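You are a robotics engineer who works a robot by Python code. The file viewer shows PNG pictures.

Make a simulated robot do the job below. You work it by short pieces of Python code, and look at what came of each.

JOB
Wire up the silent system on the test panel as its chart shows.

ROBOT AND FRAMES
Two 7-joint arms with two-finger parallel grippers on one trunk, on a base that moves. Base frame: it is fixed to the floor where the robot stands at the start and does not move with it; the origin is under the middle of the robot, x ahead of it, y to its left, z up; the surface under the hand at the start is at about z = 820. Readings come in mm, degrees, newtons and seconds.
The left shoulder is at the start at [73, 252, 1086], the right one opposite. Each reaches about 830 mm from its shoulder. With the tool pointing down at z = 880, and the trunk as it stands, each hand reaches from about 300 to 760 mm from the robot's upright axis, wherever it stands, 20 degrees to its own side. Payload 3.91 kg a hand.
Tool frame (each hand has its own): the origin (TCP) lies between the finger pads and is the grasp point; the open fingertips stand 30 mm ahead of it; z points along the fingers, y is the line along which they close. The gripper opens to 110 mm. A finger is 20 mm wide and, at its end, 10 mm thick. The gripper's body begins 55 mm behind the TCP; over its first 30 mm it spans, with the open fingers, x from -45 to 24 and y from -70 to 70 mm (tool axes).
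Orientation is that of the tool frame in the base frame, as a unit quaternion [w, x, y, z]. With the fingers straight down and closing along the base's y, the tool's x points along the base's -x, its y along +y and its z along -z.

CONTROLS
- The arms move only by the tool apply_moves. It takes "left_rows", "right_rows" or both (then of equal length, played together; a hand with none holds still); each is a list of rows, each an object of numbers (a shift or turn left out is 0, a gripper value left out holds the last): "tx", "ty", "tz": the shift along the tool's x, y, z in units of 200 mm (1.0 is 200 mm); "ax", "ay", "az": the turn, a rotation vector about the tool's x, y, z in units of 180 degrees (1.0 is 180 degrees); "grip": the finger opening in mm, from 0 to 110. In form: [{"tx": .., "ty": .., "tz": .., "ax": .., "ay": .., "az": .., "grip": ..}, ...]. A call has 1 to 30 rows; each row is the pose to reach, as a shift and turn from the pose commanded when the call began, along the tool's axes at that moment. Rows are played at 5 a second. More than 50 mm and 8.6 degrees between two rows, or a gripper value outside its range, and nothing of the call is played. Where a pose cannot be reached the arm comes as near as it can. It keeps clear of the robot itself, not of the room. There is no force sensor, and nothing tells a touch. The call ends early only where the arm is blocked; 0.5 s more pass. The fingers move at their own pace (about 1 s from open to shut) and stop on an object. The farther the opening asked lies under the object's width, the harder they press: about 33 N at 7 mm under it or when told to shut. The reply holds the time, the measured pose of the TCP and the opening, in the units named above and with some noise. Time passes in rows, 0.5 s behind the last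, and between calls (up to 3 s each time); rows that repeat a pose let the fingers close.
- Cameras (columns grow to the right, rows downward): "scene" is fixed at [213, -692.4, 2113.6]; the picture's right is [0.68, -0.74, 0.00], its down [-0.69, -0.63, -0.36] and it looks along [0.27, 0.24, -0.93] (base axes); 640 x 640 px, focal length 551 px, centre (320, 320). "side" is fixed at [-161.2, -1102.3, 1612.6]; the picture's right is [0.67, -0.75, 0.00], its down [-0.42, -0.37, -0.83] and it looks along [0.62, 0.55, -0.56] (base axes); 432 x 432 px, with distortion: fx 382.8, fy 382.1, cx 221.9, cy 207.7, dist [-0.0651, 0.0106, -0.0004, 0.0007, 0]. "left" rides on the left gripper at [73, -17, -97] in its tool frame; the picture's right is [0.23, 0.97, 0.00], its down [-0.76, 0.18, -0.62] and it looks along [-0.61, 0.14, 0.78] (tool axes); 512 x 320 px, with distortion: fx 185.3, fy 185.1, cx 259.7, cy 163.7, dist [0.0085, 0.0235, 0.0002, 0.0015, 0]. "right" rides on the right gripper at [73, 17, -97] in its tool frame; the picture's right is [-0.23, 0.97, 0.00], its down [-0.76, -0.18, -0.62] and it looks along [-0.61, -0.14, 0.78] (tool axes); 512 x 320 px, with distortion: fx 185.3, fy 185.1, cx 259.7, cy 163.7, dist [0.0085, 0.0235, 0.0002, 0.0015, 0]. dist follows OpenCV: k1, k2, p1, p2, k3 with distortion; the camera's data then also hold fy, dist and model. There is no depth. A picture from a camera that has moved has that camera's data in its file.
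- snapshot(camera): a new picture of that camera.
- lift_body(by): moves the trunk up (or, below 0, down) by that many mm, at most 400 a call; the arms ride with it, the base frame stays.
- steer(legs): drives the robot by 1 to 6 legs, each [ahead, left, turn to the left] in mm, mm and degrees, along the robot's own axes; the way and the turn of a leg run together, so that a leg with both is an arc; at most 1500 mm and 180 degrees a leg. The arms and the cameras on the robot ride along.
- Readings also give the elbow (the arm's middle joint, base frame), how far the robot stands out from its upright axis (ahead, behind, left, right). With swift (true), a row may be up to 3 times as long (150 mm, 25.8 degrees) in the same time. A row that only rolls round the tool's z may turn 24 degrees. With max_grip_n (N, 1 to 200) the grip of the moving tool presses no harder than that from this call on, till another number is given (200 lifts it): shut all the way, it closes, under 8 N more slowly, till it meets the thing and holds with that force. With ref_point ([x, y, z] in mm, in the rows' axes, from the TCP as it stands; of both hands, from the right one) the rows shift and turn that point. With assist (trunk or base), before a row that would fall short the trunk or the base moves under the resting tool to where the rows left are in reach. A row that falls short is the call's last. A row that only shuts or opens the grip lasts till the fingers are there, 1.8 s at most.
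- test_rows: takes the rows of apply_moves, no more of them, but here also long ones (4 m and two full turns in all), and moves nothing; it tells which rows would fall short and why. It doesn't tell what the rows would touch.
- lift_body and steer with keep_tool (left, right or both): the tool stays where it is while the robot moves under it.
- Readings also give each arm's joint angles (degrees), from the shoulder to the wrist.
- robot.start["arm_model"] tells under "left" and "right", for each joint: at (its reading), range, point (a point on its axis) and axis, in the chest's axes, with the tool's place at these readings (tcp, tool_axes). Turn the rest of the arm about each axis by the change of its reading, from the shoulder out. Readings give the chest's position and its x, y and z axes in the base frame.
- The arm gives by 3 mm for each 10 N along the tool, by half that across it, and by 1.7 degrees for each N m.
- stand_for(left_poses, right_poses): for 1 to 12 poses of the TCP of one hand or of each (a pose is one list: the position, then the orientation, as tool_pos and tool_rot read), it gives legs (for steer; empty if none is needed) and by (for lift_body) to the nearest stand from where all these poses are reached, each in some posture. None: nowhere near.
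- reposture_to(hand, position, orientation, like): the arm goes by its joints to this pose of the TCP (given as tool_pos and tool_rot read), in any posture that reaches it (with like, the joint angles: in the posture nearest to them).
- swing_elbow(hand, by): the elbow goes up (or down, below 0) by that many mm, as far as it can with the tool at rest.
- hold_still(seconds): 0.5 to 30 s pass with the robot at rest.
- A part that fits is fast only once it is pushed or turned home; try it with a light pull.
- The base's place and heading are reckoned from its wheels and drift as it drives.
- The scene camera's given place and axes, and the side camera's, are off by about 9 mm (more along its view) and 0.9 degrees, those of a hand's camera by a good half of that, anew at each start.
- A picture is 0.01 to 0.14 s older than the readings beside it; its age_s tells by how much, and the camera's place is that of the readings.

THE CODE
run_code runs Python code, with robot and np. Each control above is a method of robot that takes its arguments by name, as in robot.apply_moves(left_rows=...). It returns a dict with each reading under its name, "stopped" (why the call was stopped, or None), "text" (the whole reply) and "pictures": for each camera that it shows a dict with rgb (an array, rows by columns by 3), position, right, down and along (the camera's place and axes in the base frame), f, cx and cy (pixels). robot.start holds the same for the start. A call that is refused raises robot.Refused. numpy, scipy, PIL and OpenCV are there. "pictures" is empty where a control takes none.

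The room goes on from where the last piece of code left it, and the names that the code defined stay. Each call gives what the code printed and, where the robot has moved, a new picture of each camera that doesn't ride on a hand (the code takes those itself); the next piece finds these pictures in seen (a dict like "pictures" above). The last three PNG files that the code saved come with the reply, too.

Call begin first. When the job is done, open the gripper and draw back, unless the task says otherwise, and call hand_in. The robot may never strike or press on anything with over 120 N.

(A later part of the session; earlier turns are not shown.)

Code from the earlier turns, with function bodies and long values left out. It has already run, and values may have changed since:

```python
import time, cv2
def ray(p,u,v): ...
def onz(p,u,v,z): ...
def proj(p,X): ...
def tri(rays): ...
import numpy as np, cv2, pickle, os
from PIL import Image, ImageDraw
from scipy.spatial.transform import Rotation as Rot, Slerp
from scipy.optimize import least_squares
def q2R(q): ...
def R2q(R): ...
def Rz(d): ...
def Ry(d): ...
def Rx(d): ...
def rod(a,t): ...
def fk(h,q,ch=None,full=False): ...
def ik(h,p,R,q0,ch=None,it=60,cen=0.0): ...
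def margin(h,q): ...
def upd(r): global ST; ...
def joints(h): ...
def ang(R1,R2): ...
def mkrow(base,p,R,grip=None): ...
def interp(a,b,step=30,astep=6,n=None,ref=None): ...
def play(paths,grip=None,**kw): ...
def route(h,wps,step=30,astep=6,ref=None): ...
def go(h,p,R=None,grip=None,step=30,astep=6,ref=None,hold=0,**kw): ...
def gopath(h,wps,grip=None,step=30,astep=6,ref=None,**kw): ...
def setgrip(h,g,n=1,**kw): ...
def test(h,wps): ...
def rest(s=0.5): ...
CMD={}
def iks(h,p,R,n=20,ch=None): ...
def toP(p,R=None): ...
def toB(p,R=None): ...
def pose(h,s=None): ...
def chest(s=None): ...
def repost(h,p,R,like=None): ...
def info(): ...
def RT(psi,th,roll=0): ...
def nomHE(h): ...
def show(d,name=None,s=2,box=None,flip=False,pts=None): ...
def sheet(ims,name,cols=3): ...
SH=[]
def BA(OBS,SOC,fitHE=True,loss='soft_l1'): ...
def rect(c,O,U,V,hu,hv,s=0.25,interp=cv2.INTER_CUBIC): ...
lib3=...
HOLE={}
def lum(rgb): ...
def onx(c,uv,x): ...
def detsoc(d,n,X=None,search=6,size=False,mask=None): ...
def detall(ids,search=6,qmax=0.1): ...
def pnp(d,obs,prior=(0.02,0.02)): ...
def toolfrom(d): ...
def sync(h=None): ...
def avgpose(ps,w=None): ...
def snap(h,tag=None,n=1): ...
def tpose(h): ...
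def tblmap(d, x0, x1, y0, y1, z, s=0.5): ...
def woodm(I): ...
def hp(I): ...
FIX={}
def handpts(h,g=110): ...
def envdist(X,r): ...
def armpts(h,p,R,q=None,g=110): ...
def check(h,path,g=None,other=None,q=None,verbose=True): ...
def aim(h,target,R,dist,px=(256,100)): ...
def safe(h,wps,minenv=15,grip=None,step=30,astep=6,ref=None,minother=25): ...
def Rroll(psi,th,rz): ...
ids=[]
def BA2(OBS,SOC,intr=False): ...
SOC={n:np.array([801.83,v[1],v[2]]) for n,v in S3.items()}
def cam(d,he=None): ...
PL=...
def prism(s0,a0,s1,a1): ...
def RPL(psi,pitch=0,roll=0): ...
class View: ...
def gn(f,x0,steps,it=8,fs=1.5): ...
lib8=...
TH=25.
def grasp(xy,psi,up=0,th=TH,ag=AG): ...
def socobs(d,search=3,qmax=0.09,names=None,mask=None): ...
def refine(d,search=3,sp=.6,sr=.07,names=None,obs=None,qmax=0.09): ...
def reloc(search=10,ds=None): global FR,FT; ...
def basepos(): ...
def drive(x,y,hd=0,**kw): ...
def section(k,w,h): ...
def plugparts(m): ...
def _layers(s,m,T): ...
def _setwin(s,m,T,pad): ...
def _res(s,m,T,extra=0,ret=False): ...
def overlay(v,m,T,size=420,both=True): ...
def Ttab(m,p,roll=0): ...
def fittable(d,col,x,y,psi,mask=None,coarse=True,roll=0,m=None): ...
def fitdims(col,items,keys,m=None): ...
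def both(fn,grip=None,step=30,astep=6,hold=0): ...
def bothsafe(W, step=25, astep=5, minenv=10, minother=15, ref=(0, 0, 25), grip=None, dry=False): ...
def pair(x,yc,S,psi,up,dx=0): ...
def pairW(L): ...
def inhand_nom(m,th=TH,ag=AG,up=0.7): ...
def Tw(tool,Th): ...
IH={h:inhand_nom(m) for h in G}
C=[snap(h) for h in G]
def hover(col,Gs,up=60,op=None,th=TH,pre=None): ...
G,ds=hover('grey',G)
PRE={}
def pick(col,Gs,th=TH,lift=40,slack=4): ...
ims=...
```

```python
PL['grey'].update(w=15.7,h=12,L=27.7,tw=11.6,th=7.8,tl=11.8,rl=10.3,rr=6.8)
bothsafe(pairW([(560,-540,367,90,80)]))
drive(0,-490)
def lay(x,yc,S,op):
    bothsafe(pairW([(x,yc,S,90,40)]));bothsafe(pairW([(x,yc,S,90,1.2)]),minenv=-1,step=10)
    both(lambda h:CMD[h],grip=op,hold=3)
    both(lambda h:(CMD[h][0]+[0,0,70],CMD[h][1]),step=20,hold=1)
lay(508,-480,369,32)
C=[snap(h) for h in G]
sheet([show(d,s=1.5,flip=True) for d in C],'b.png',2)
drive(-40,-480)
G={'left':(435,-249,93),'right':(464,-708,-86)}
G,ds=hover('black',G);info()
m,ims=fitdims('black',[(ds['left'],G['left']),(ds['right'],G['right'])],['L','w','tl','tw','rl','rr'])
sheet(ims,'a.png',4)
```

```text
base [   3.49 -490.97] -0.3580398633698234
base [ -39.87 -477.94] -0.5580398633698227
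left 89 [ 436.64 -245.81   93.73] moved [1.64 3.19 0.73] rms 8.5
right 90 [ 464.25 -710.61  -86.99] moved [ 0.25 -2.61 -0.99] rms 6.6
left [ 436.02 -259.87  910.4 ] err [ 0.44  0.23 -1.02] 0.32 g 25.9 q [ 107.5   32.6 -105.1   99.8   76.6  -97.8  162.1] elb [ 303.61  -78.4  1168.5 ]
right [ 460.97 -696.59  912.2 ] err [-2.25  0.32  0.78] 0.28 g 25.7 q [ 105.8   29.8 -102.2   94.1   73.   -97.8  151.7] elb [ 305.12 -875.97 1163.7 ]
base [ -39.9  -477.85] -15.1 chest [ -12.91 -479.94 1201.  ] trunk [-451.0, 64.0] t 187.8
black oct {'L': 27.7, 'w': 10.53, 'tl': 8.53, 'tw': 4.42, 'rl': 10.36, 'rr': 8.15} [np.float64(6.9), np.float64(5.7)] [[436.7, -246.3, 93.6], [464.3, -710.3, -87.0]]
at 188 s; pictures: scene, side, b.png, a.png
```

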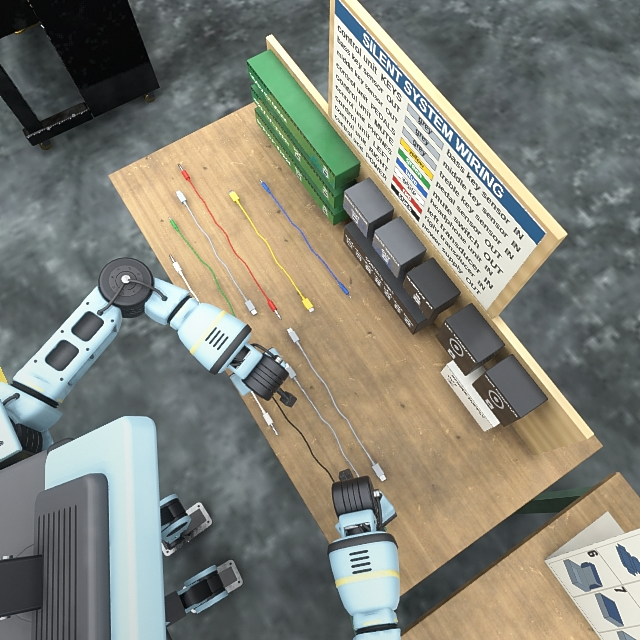

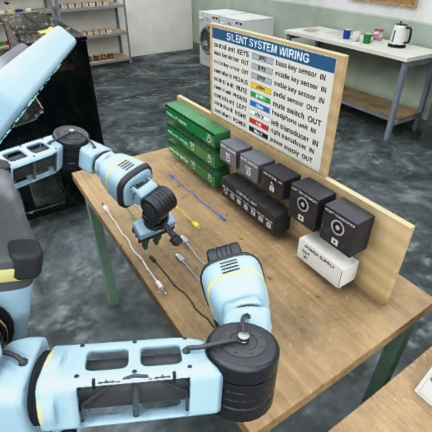

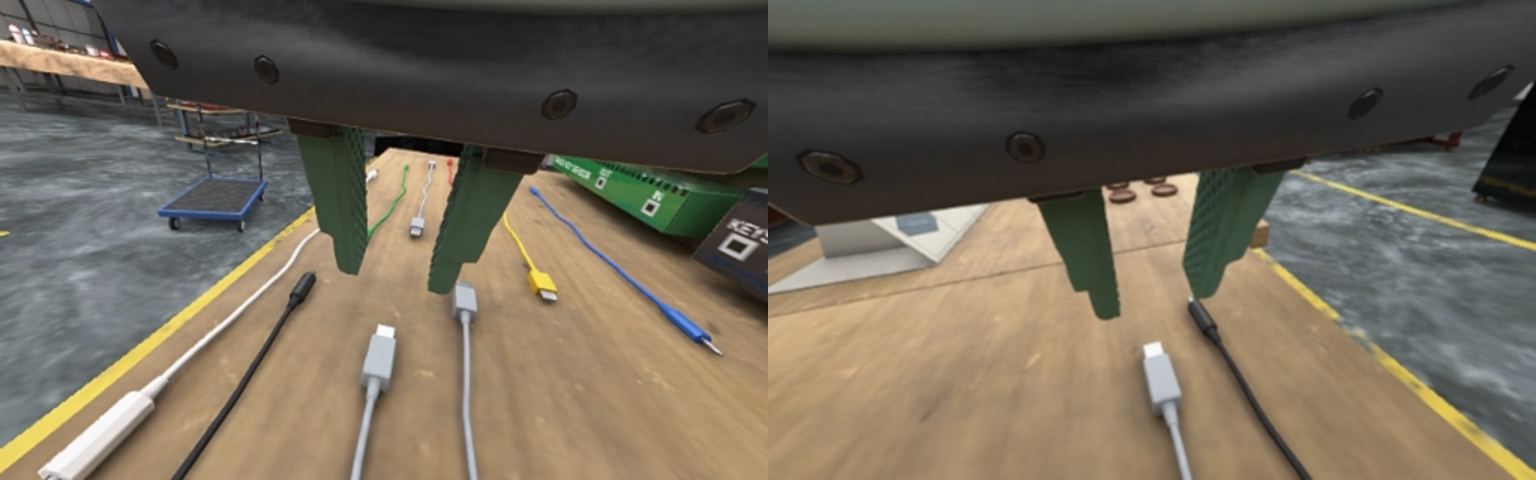

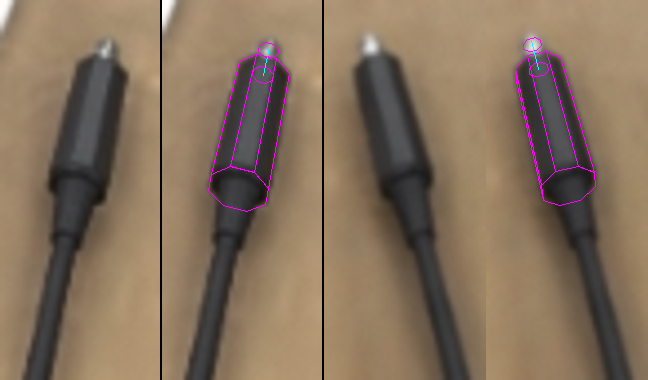

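```python
PL['black'].update(w=10.3,h=10.3,L=27.5,tw=5.3,th=5.3,tl=9.5,rl=10.5,rr=8)
both(lambda h:CMD[h],grip=22,hold=2)
pick('black',G,lift=70)
bothsafe(pairW([(500,-478,430,65,120),(560,-478,350,30,140),(600,-478,240,0,150)]))
drive(130,-440);reloc();info()
C=[snap(h) for h in G]
sheet([show(d,s=1.5,flip=True) for d in C],'a.png',2)
```

```text
grip {'left': 10.2, 'right': 10.1}
base [ 124.75 -442.68] -0.45803986336982305
reloc: too few 2
left [ 754.67 -320.19 1001.3 ] err [ 0.29  0.54 -0.  ] 0.05 g 10.2 q [ 116.5   25.3 -101.9   83.8   73.7  -68.8   63.9] elb [ 485.38  -79.39 1215.2 ]
right [ 753.36 -561.24 1002.4 ] err [0.06 0.11 0.82] 0.12 g 10.1 q [114.6  23.4 -98.9  82.2  72.1 -70.7  63.3] elb [ 484.05 -805.07 1208.3 ]
base [ 124.75 -442.68] -15.0 chest [ 152.97 -441.56 1197.8 ] trunk [-449.0, 65.0] t 201.7
at 202 s; pictures: scene, side, b.png, a.png
```

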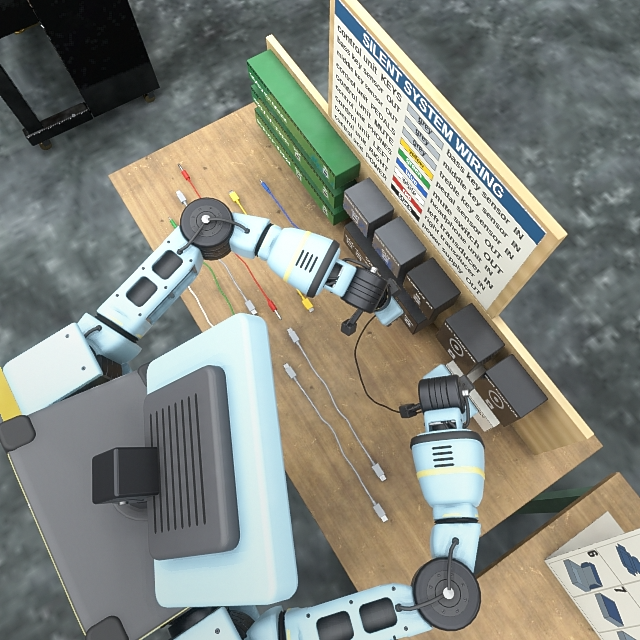

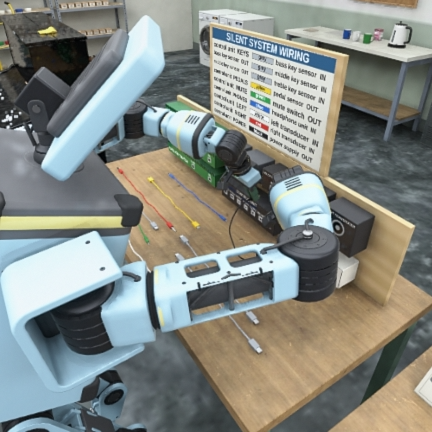

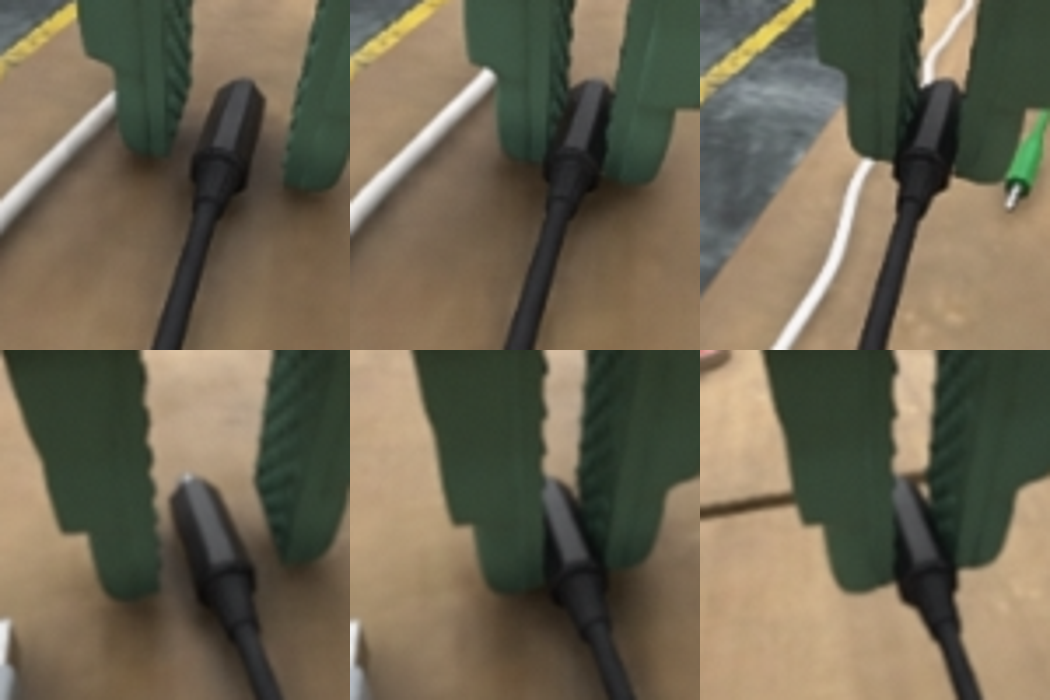

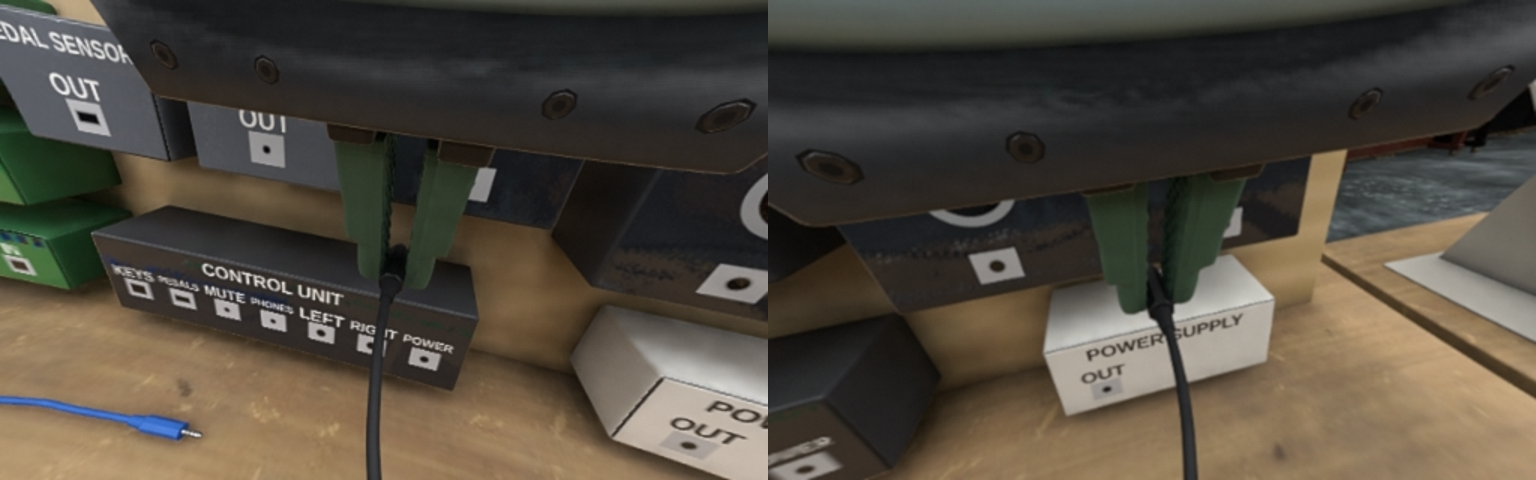

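```python
PL['black'].update(w=11,h=11);IH={h:inhand_nom(PL['black']) for h in G}
bothsafe(pairW([(690,-440,230,-5,130)]));rest()
C=[snap(h) for h in G]
sheet([show(d,s=1.5,flip=True,pts=proj(cam(d),[SOC[n] for n in SOC])) for d in C],'a.png',2)
for d in C:
    for n in SOC:
        r=detsoc(d,n,search=10)
        if r: print(d['h'],n,r['X']-SOC[n],round(r['q'],3),r['k'],r['ncc'])
```

```text
left KEYS [ 0.   -6.27  4.24] 0.097 [  29.96  133.12 -131.12] 0.9309107
left LEFT [ 0.   -1.34  3.7 ] 0.094 [  26.85  133.31 -136.45] 0.9715287
left MUTE [ 0.   -3.74  4.  ] 0.078 [  26.51  132.04 -149.59] 0.9758424
left PEDALS [ 0.   -4.88  4.09] 0.089 [  26.94  134.65 -142.7 ] 0.97143
left PHONES [ 0.   -2.51  3.97] 0.081 [  28.73  130.93 -143.41] 0.97864425
left bassIN [  0.   -10.01   4.51] 0.094 [  76.03   96.42 -127.38] 0.95712054
left ltr [0.   3.54 0.86] 0.081 [  18.48  125.35 -138.2 ] 0.97807455
left psu [0.   4.12 3.12] 0.03 [ 179.25  -24.85 -136.18] 0.98861796
right POWER [ 0.   -4.09  3.75] 0.072 [  38.54  130.02 -135.92] 0.97225606
right RIGHT [ 0.   -5.29  3.81] 0.073 [  42.01  128.54 -129.6 ] 0.9717485
at 204 s; pictures: scene, side, a.png
```

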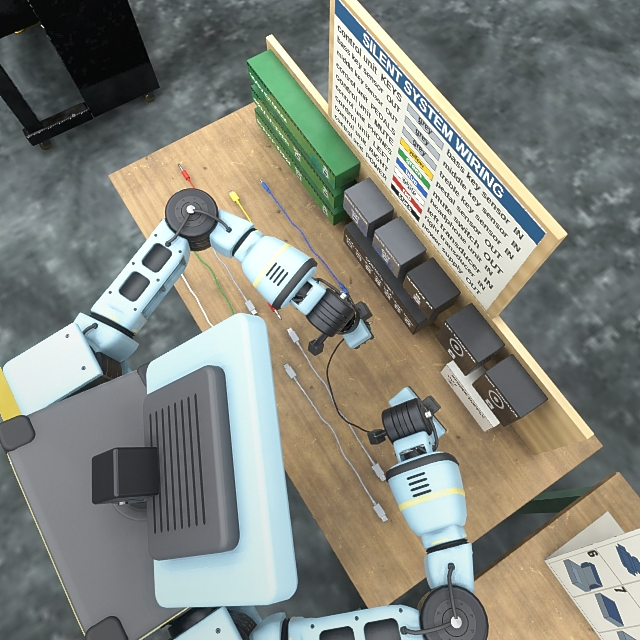

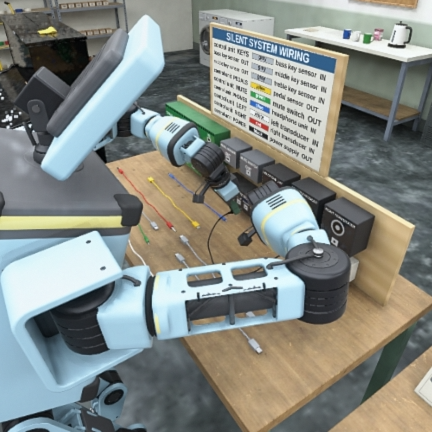

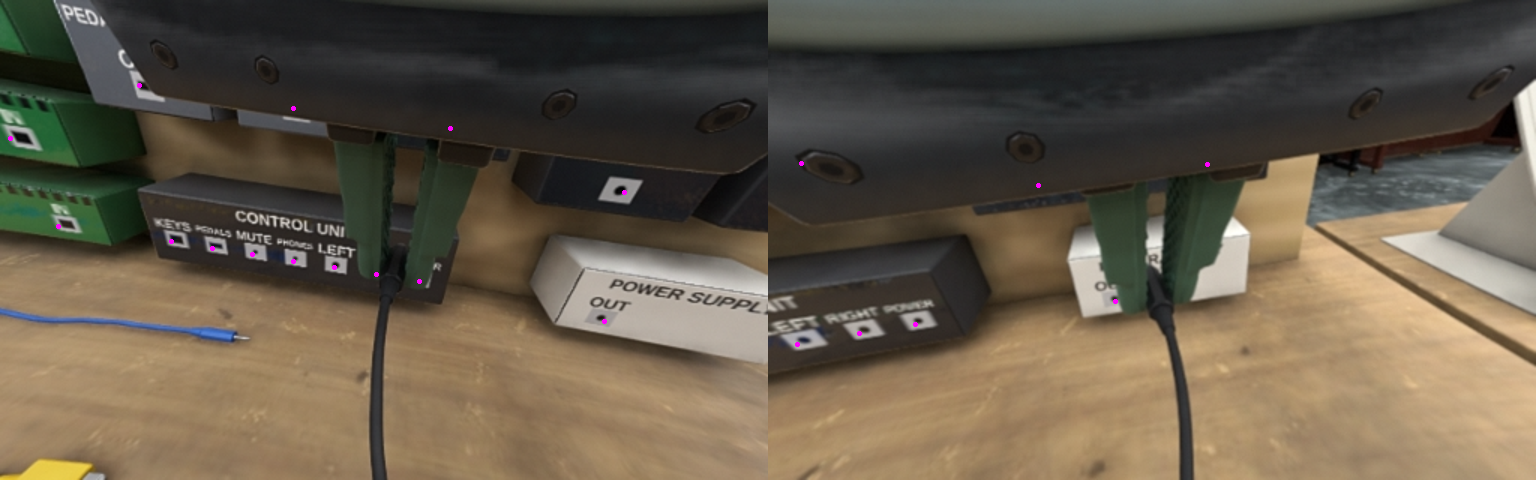

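```python
src=lib8[lib8.index('def reloc'):lib8.index('def basepos')].replace('def reloc(search=10,ds=None)','def reloc1(search=10,ds=None,qmax=0.09)').replace('socobs(d,search)','socobs(d,search,qmax)')
src=src.replace("    print('reloc',","    for d in ds:d['tool']=d['tool0']=(Q@d['tool0'][0]+t,Q@d['tool0'][1])\n    print('reloc',")
exec(src)
def reloc(search=10):
    ds=[snap('left'),snap('right')];reloc1(search,ds,0.14);reloc1(3,ds,0.1);return ds
C=reloc()
out={}
for d in C+[SH[i] for i in (22,23,25,26,27,28,29,30,31,32,35,36,37,38,39,40)]:
    if 'corr' not in d: refine(d)
    for o in d['obs']:
        n=o[1];r=detsoc(d,n,search=2,size=True)
        if r and r['dist']<260 and d['h']=='left': out.setdefault(HOLE[n],[]).append(np.r_[r['x'][2:],r['q']*100])
for k,v in out.items(): print(k,len(v),np.median(v,0))
```

```text
reloc [8, 2] [-4.9  -3.05  0.24] rms 0.03 views [-0.15  0.2   0.15  0.15 -0.2   0.11]
reloc [8, 2] [-0.03  0.19 -0.01] rms 0.03 views [-0.19  0.2   0.2   0.19 -0.2   0.14]
(6.8, 4.6) 13 [ 0.58 -0.27 -0.29 -0.28 -0.09  4.56]
(7, 2.5) 4 [ 0.55 -0.38 -0.26 -0.38  0.27  2.99]
(2.2,) 1 [ 0.5  -0.38 -0.27  0.02  2.31]
at 204 s; pictures: none, as the robot has not moved
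```

```python
lib3=lib3.replace('np.array([11.5,9.5])+','np.array([11.2,9.22])+').replace('(6.8,4.6)','(6.52,4.5)').replace('(7,2.5)','(6.65,2.75)');exec(lib3)
lib10=r'''
def boxpts(x0,x1,y0,y1,z0,z1): return np.array([[x,y,z] for x in(x0,x1) for y in(y0,y1) for z in(z0,z1)],float)
def fillhull(M,c,X,val=0):
    X=np.array(X,float);Y=[X]
    for i in range(len(X)):
        for j in range(i):Y.append(X[i]+(X[j]-X[i])*np.array([.25,.5,.75])[:,None])
    X=np.vstack(Y);v=X-c['position'];z=v@c['along'];ok=z>0.45*np.linalg.norm(v,axis=1)
    if ok.sum()<3:return
    uv=proj(c,X[ok]);cv2.fillConvexPoly(M,cv2.convexHull(np.round(uv*8).astype(np.int32)),val,shift=3)
def fingerboxes(g,e=1.0):
    out=[]
    for s in(-1,1):
        out+=[boxpts(-10-e,10+e,s*(g/2-e),s*(g/2+10+e),0,30+e),np.vstack([boxpts(-10-e,10+e,s*(g/2-e),s*(g/2+15+e),-45,12),boxpts(-13,13,s*(g/2-e),s*(g/2+22+e),-50,-35)])]
    return out
BODY={'left':[(58,0),(90,52),(106,69),(176,78),(440,118),(512,126),(512,0)],'right':[(0,0),(0,142),(20,158),(80,152),(360,112),(445,98),(512,50),(512,0)]}
def ownmask(d,e=1.0):
    M=np.ones((320,512),np.uint8);c=cam(d);p,R=d['tool']
    cv2.fillPoly(M,[np.array([(511-u,319-v) for u,v in BODY[d['h']]],np.int32)],0)
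    for b in fingerboxes(d['grip'],e):fillhull(M,c,p+b@R.T)
    return M>0
FACE=dict(y0=430,y1=-700,z0=1075,z1=825,s=0.5)
def ortho(d,img=None):
    c=cam(d)
    if img is not None:c['rgb']=img
    F=FACE;return rect(c,[801.83,(F['y0']+F['y1'])/2,(F['z0']+F['z1'])/2],[0,-1,0],[0,0,-1],(F['y0']-F['y1'])/2,(F['z0']-F['z1'])/2,F['s'],cv2.INTER_CUBIC if img is None else cv2.INTER_LINEAR)
'''
open('lib10.py','w').write(lib10);exec(lib10)
F=FACE;YY,ZZ=np.meshgrid(np.arange(F['y0'],F['y1']-.01,-.5),np.arange(F['z0'],F['z1']-.01,-.5));XX=np.stack([np.full(YY.shape,801.83),YY,ZZ],-1)
acc=0;wsum=0
for i in list(range(16))+ids:
    d=SH[i]
    if refine(d) is None or len(d['obs'])<3: continue
    c=cam(d);v=XX-c['position'];r=np.linalg.norm(v,axis=2);ca=(v@c['along'])/r
    mk=cv2.erode(ownmask(d,2).astype(np.uint8),np.ones((7,7)),borderValue=0).astype(np.float32)
    w=ortho(d,mk)*(ca>0.5)*(v[...,0]/r/r*200*(1 if d['h']=='left' else .62)/np.maximum(ca,.5)**.5)**8
    w=w*cv2.GaussianBlur((w>0).astype(np.float32),(0,0),6)**6
    acc=acc+ortho(d)*w[...,None];wsum=wsum+w
ORT=(acc/np.maximum(wsum,1e-12)[...,None]).astype(np.float32)
im=Image.fromarray(np.clip(ORT,0,255).astype(np.uint8));print(im.size)
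sheet([im.crop((0,0,1150,501)),im.crop((1110,0,2260,501))],'a.png',1)
m=ownmask(C[0]);m2=ownmask(C[1])
sheet([show(dict(rgb=(d['rgb']*(.5+.5*mm[...,None])).astype(np.uint8)),s=1.5,flip=True) for d,mm in zip(C,[m,m2])],'b.png',2)
```

```text
code10:5: RuntimeWarning: overflow encountered in cast
  uv=proj(c,X).reshape(A.shape+(2,)).astype(np.float32)
(2261, 501)
at 204 s; pictures: a.png, b.png
```

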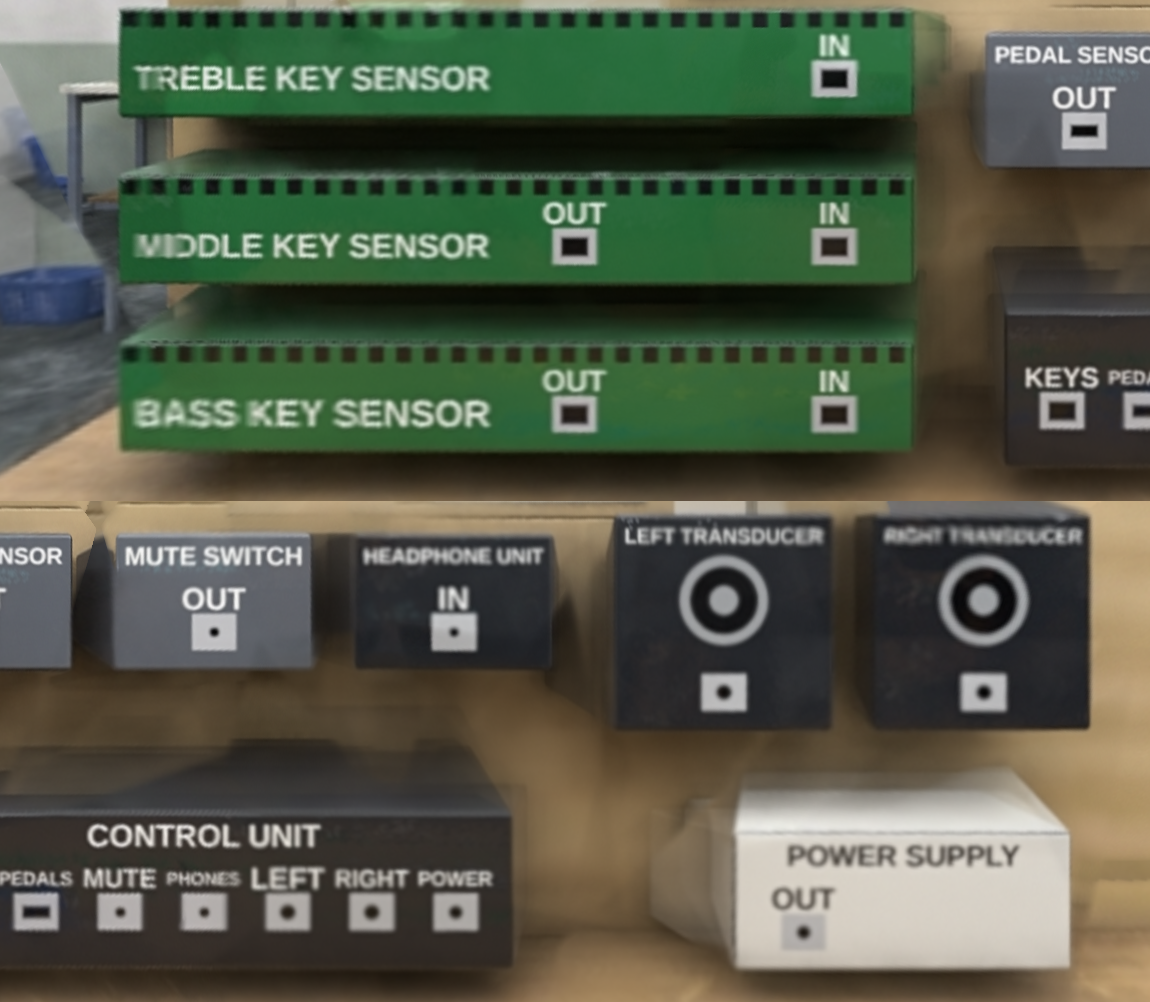

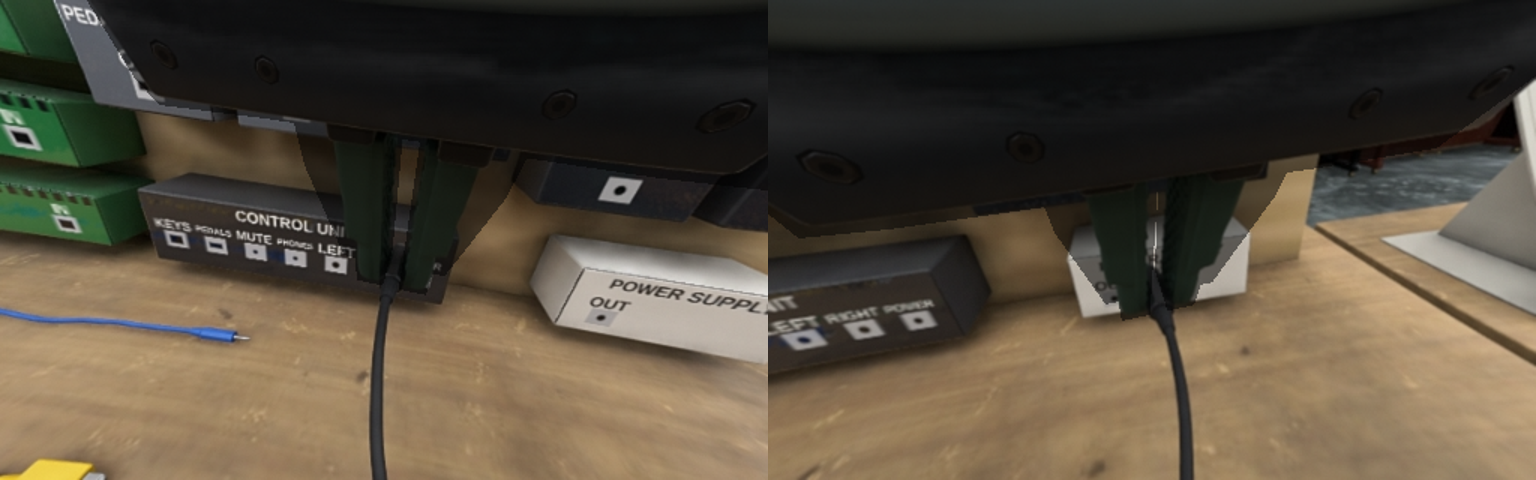

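```python
lib11=r'''
def fingerboxes(g,e=1.0):
    out=[]
    for s in(-1,1):
        out+=[boxpts(-10-e,10+e,s*(g/2-e),s*(g/2+9.5+e),0,30+e),np.vstack([boxpts(-10-e,10+e,s*(g/2-e),s*(g/2+14+e),-45,12),boxpts(-12,12,s*(g/2-e),s*(g/2+15+e),-50,-35)])]
    return out
FACES=[(124,910,12,113),(124,910,180,280),(124,910,347,447),(990,1178,36,163),(1228,1418,36,163),(1470,1658,38,163),(1728,1938,20,224),(1986,2196,20,224),(1009,1618,318,462),(1850,2176,335,463)]
OL=lum(ORT).astype(np.float32)
def mkpatches():
    g=cv2.GaussianBlur(OL,(0,0),1.5);gx=cv2.Sobel(g,5,1,0)/8;gy=cv2.Sobel(g,5,0,1)/8
    b=lambda a:cv2.blur(a,(29,21));A,B,C_=b(gx*gx),b(gx*gy),b(gy*gy);ev=(A+C_)/2-np.sqrt(((A-C_)/2)**2+B*B)
    M=np.zeros_like(ev)
    for x0,x1,y0,y1 in FACES:M[y0+16:y1-16,x0+20:x1-20]=1
    ev=ev*M;out=[]
    while ev.max()>25:
        y,x=np.unravel_index(ev.argmax(),ev.shape);out.append((x,y));ev[max(0,y-22):y+23,max(0,x-28):x+29]=0
    return out
PAT=mkpatches()
def patobs(d,search=2.5,mask=None,nmin=0.9):
    c=cam(d);M=ownmask(d) if mask is None else mask;c['rgb']=lum(d['rgb'].astype(np.float32)).astype(np.float32);out=[];k=int(search*2)
    for x,y in PAT:
        X=np.array([801.83,FACE['y0']-x*.5,FACE['z0']-y*.5]);v=X-c['position'];r=np.linalg.norm(v)
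        if v@c['along']<0.55*r or v[0]<0.5*r or r>400:continue
        cor=proj(c,X+np.array([[0,a,b] for a in(-11,-5,0,5,11) for b in(-9,0,9)]))
        if cor.min()<2 or cor[:,0].max()>509 or cor[:,1].max()>317:continue
        ci=np.round(cor).astype(int)
        if not M[ci[:,1],ci[:,0]].all():continue
        I=rect(c,X,[0,-1,0],[0,0,-1],10+k*.5,8+k*.5,.5);T=OL[y-18-4:y+19+4,x-22-4:x+23+4]
        if T.shape!=(45,53):continue
        best=None
        for sg,sg2 in((.01,2),(.01,1),(.01,.01),(1,.01),(2,.01)):
            m=cv2.matchTemplate(cv2.GaussianBlur(I,(0,0),sg2),cv2.GaussianBlur(T,(0,0),sg)[6:-6,6:-6],cv2.TM_CCOEFF_NORMED)
            if best is None or m.max()>best.max():best=m
        m=best;j,i=np.unravel_index(m.argmax(),m.shape)
        if m.max()<nmin or min(i,j)==0 or max(i,j)==2*k:continue
        P=m[j-1:j+2,i-1:i+2].astype(float);g=np.array([P[1,2]-P[1,0],P[2,1]-P[0,1]])/2
        H=np.array([[P[1,2]+P[1,0]-2*P[1,1],(P[2,2]+P[0,0]-P[0,2]-P[2,0])/4],[0,P[2,1]+P[0,1]-2*P[1,1]]]);H[1,0]=H[0,1]
        o=-np.linalg.solve(H,g)
        if np.abs(o).max()>1.2:continue
        out.append((X,proj(c,X+[0,-(i-k+o[0])*.5,-(j-k+o[1])*.5])[0],m.max()))
    return out
def refine(d,search=2.5,sp=.7,sr=.07,nmin=0.95,skip=()):
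    d['tool']=d['tool0'];M=ownmask(d);so=socobs(d,search,0.085,[n for n in SOC if n not in skip and n not in FILLED],mask=M);po=patobs(d,search,M,nmin);d['obs']=so;d['pobs']=po
    if len(so)+len(po)==0:d['corr']=None;d['sd']=None;return None
    X=np.array([SOC[o[1]] for o in so]+[o[0] for o in po]);uv=np.array([o[2:4] for o in so]+[o[1] for o in po]);sg=np.array([.08]*len(so)+[.15]*len(po))[:,None];p,R=d['tool0']
    p=p+R@np.array([-20,0,35.])
    def mk(x):
        Rn=Rot.from_rotvec(np.radians(x[3:])).as_matrix()@R;return (p+x[:3]-Rn@np.array([-20,0,35.]),Rn)
    def res(x):
        dd=dict(d);dd['tool']=mk(x);return np.r_[((proj(cam(dd),X)-uv)/sg).ravel(),x[:3]/sp,x[3:]/sr]
    s=least_squares(res,np.zeros(6),loss='soft_l1',f_scale=1.5);s=least_squares(res,s.x,loss='cauchy',f_scale=2.5)
    d['tool']=mk(s.x);d['corr']=s.x;d['rms']=float(np.median(np.abs(s.fun[:-6].reshape(-1,2)*sg)))*1.48;d['sd']=np.sqrt(np.diag(np.linalg.inv(s.jac.T@s.jac)))[:3]
    return s.x
def rinfo(d): return '%s#%d n=%d+%d corr %s sd %s rms %.2f'%(d['h'],d['i'],len(d['obs']),len(d['pobs']),None if d['corr'] is None else d['corr'][:3],d['sd'],d.get('rms',-1))
def sideview(d,m,T,a0=-34,s=0.075,hv=11,marks=True):
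    c=cam(d);a1=m['tl']+8;O=T[0]+T[1][:,0]*(a0+a1)/2
    I=Image.fromarray(rect(c,O,T[1][:,0],-T[1][:,2],(a1-a0)/2,hv,s));dr=ImageDraw.Draw(I)
    def px(X):
        v=X-c['position'];n=T[1][:,1];t=((T[0]-c['position'])@n)/(v@n);Y=c['position']+v*t[:,None]-T[0]
        return np.c_[(Y@T[1][:,0]-a0)/s,(hv-Y@T[1][:,2])/s]
    P=plugparts(m)
    for grp in ([2],range(3,len(P))):
        q=px(T[0]+np.vstack([f for k in grp for f in P[k][1]])@T[1].T);hl=cv2.convexHull(q.astype(np.float32))[:,0]
        for a,b in zip(hl,np.roll(hl,-1,0)):
            n=max(2,int(np.linalg.norm(b-a)/7))
            for t in np.linspace(0,1,n):x,y=a+(b-a)*t;dr.rectangle([x-.5,y-.5,x+.5,y+.5],fill=(255,0,255))
    for k in range(-3,4):dr.line([(I.width-(22 if k==0 else 10),(hv-k)/s),(I.width,(hv-k)/s)],fill=(0,255,255))
    return I
'''
open('lib11.py','w').write(lib11);FILLED=set();exec(lib11);print(len(PAT))
bothsafe(pairW([(700,-440,170,-28,95)]));rest(0.5)
C={h:snap(h,n=3) for h in G};OT={'left':'right','right':'left'}
for d in C.values(): refine(d);print(rinfo(d))
m=PL['black'];ims=[]
for h in G:
    T=Tw(C[h]['tool'],IH[h]);ims+=[sideview(C[OT[h]],m,T)]
for h in G:
    T=Tw(C[h]['tool'],IH[h]);ims+=overlay(View(C[h],m,T,4),m,T,290,False)
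sheet(ims,'a.png',2)
sheet([show(d,s=1.5,flip=True) for d in C.values()],'b.png',2)
```

```text
145
left#107 n=6+33 corr [ 0.2   0.43 -0.07] sd [0.08 0.07 0.12] rms 0.08
right#108 n=3+15 corr [ 0.66 -0.18  0.58] sd [0.15 0.14 0.14] rms 0.04
at 206 s; pictures: scene, side, a.png, b.png
```

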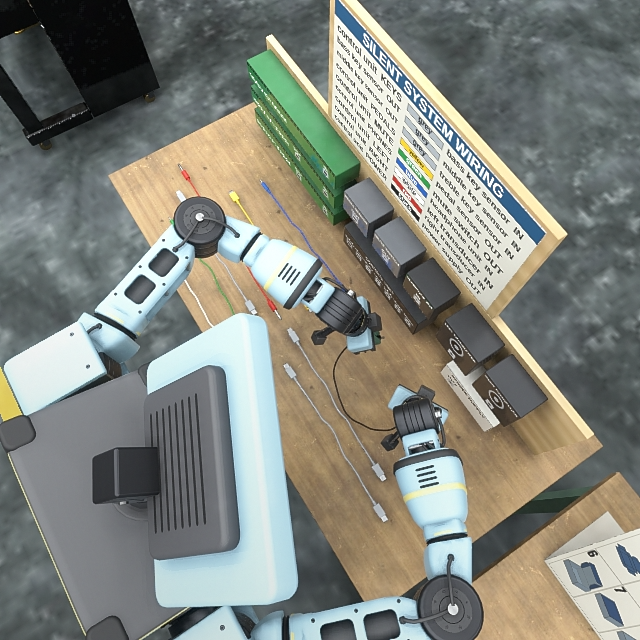

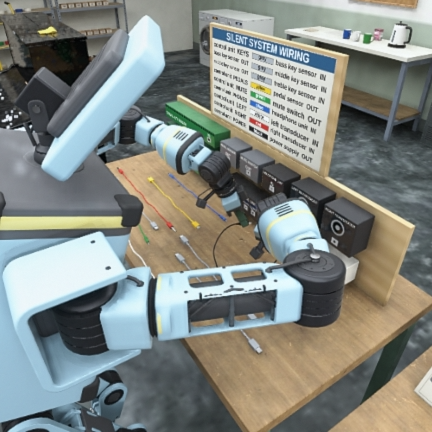

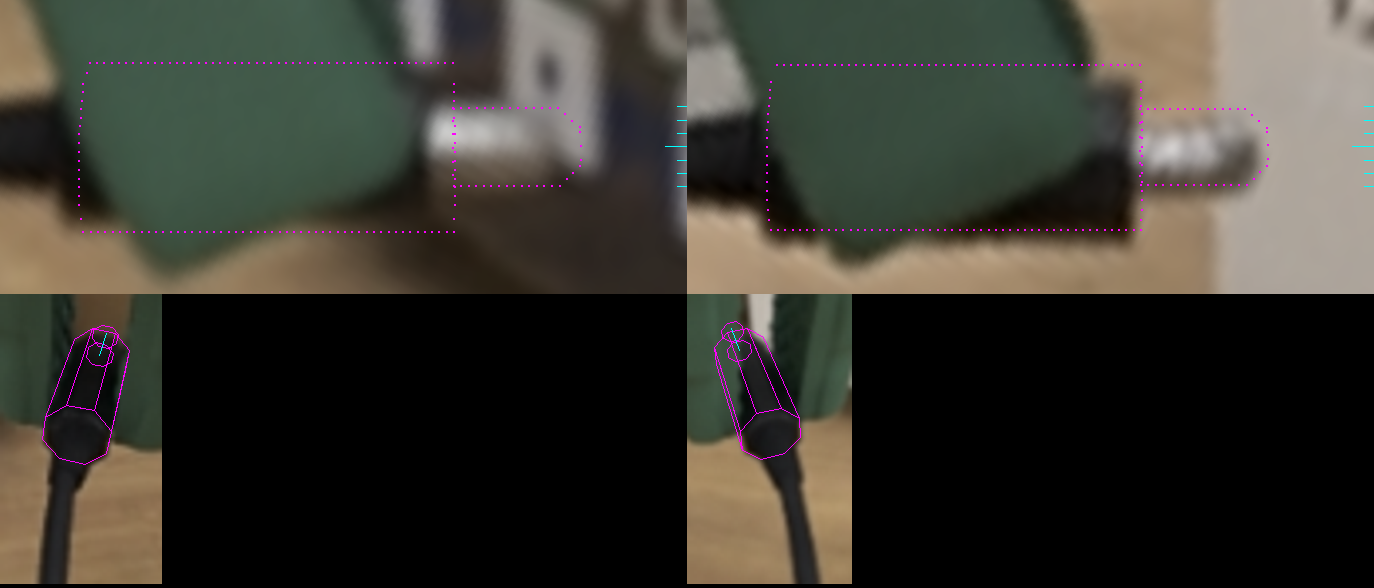

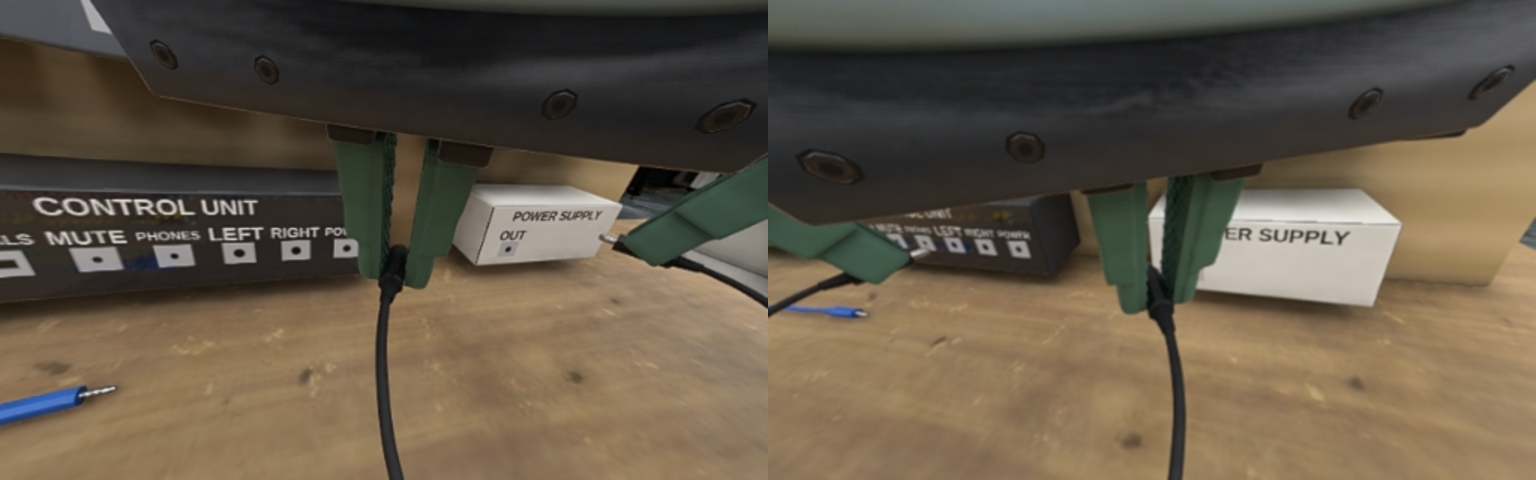

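```python
lib12=r'''
def adj(Th,x):
    return Th[0]+Th[1]@np.array([x[0],x[1],x[2]]),Th[1]@Rz(x[4])@Ry(-x[3])
def fingermask(d,holder,e=0.8,front=True):
    c=cam(d);M=np.ones((320,512),np.uint8);p,R=holder['tool'];g=holder['grip']
    for b in fingerboxes(g+0.9,e):fillhull(M,c,p+b@R.T)
    return M>0
def nearmask(d,holder,m,T,e=0.8):
    # near finger hides; far finger only counts outside the plug's outline
    c=cam(d);p,R=holder['tool'];g=holder['grip']+0.9;yc=(c['position']-p)@R[:,1];B=fingerboxes(g,e)
    Mn=np.ones((320,512),np.uint8);Mf=Mn.copy()
    for k,b in enumerate(B):
        s=-1 if k<2 else 1
        fillhull(Mn if s*yc>g/2-2 else Mf,c,p+b@R.T)
    S=np.zeros((320,512),np.uint8)
    for _,fs in plugparts(m):fillhull(S,c,T[0]+np.vstack(fs)@T[1].T,1)
    S=cv2.erode(S,np.ones((3,3)))
    return (Mn>0)&((Mf>0)|(S>0))
def fitin(col,Th,own,obs,x0=None,useown=True):
    # own/obs: lists of (view, holder view)
    m=PL[col];x=np.zeros(5) if x0 is None else np.array(x0,float)
    for extra,pad in[(1.0,5),(0,3)]:
        vs=[]
        for d,hd in obs+(own if useown else []):
            T=Tw(hd['tool'],adj(Th,x));v=View(d,m,T,pad,mask=nearmask(d,hd,m,T));v.lam=3 if extra else .3;vs.append((v,hd,1 if d is not hd else 0.5))
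        f=lambda z:np.concatenate([v.res(m,Tw(hd['tool'],adj(Th,z)),extra)/8*w for v,hd,w in vs]+[z/np.array([3,.1,2,2,.1])])
        x,sd=gn(f,x,[.15,.15,.15,.3,.3],it=6)
    return x,sd,[round(float(v.res(m,Tw(hd['tool'],adj(Th,x)),0,True)[1]),1) for v,hd,w in vs]
def measure(col,C,hs=None,update=True,name='a.png'):
    m=PL[col];ims=[];im2=[]
    for h in hs or ['left','right']:
        x,sd,rms=fitin(col,IH[h],[(C[h],C[h])],[(C[OT[h]],C[h])]);Th=adj(IH[h],x)
        print(h,'d(a,b,c,pitch,yaw)',x,'sd',sd,rms,'tip dz %.2f'%(x[2]+np.radians(x[3])*m['tl']))
        if update:IH[h]=Th
        T=Tw(C[h]['tool'],Th);sv=sideview(C[OT[h]],m,T,s=0.085 if m['tl']<20 else .11);ov=overlay(View(C[h],m,T,3),m,T,sv.height,False)[0]
        S=Image.new('RGB',(sv.width+ov.width,sv.height));S.paste(sv,(0,0));S.paste(ov,(sv.width,0));ims.append(S)
    sheet(ims,name,2)
def look(n=3):
    C={h:snap(h,n=n) for h in['left','right']}
    for d in C.values(): refine(d);print(rinfo(d))
    return C
'''
open('lib12.py','w').write(lib12);exec(lib12)
bothsafe(pairW([(640,-440,160,-30,70)]));rest(0.5)
C=look();t=time.time();measure('black',C,update=False);print(time.time()-t)
sheet([show(d,s=1.5,flip=True) for d in C.values()],'b.png',2)
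```

```text
left#109 n=5+28 corr [-0.04 -0.21  0.19] sd [0.21 0.16 0.2 ] rms 0.09
right#110 n=1+1 corr [0.03 0.11 1.03] sd [0.23 0.25 0.22] rms 0.02
left d(a,b,c,pitch,yaw) [-2.04 -0.07  0.42 -1.12  0.29] sd [0.04 0.06 0.06 0.12 0.1 ] [6.6, 7.1] tip dz 0.23
right d(a,b,c,pitch,yaw) [-0.34 -0.29 -1.31 -0.44 -0.03] sd [0.03 0.06 0.04 0.08 0.09] [8.2, 9.0] tip dz -1.38
20.187313079833984
at 207 s; pictures: scene, side, a.png, b.png
```

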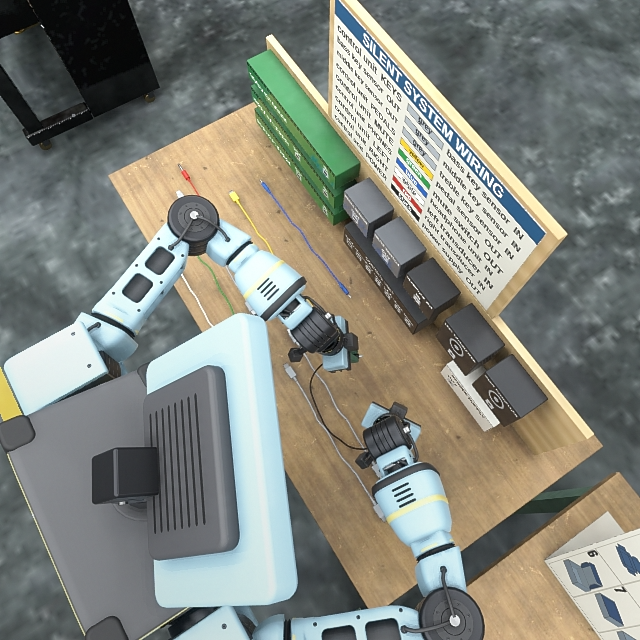

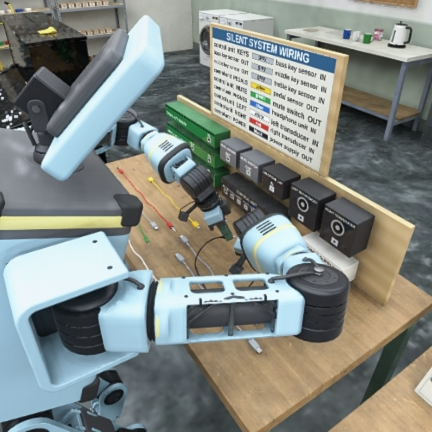

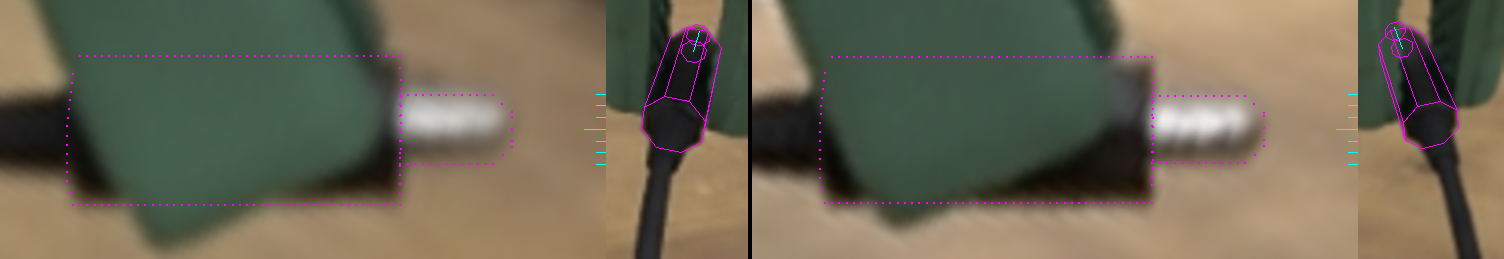

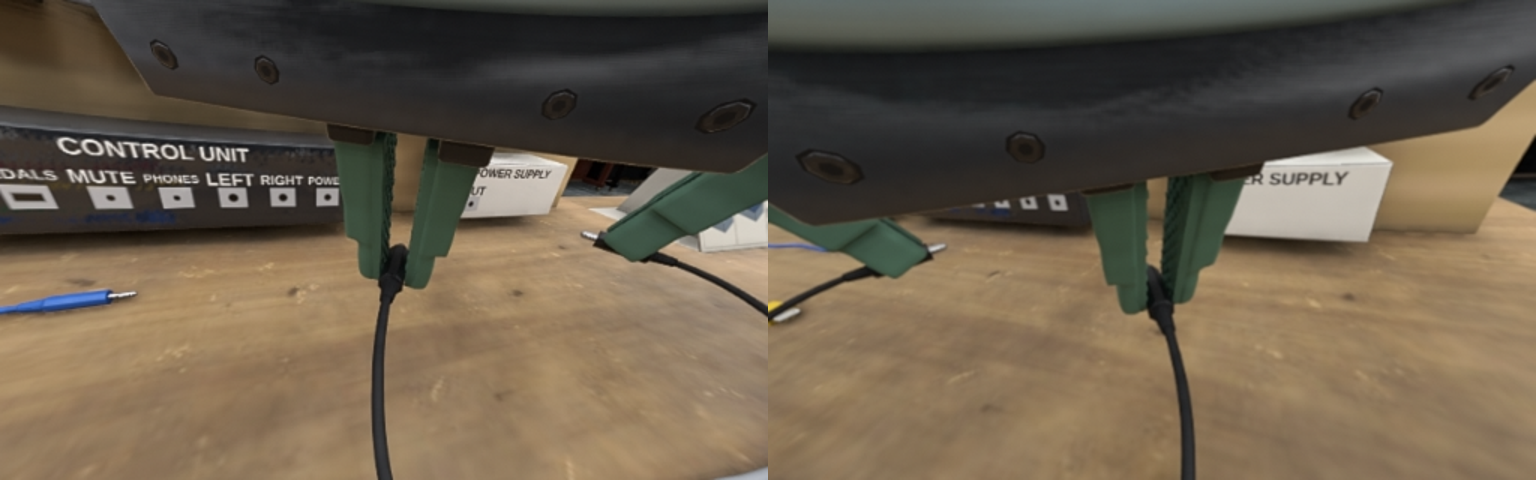

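```python
def pairT(x,yc,S,psi,up,th):
    return {'left':[grasp((x,yc+S/2),psi,up,th)],'right':[grasp((x,yc-S/2),-psi,up,th)]}
measure('black',{'left':SH[107],'right':SH[108]},update=False,name='c.png')
bothsafe(pairT(650,-420,165,-30,62,40));rest(0.5)
C=look();measure('black',C,update=False)
sheet([show(d,s=1.5,flip=True) for d in C.values()],'b.png',2)
```

```text
left d(a,b,c,pitch,yaw) [ 0.99 -0.13  2.23  2.19  0.19] sd [0.06 0.07 0.05 0.1  0.1 ] [22.0, 15.1] tip dz 2.59
right d(a,b,c,pitch,yaw) [-0.54 -0.19 -0.88 -0.35  0.04] sd [0.02 0.05 0.04 0.08 0.09] [11.3, 8.3] tip dz -0.93
left#111 n=8+34 corr [0.11 0.75 0.36] sd [0.07 0.08 0.16] rms 0.08
right#112 n=7+15 corr [ 0.22 -0.82  0.38] sd [0.14 0.12 0.17] rms 0.06
left d(a,b,c,pitch,yaw) [-1.93 -0.14  0.19 -1.07  0.1 ] sd [0.04 0.05 0.04 0.09 0.09] [13.4, 7.9] tip dz 0.01
right d(a,b,c,pitch,yaw) [-0.58 -0.3  -1.33 -0.74 -0.04] sd [0.03 0.05 0.03 0.06 0.09] [16.9, 9.7] tip dz -1.46
at 209 s; pictures: scene, side, c.png, a.png, b.png
```

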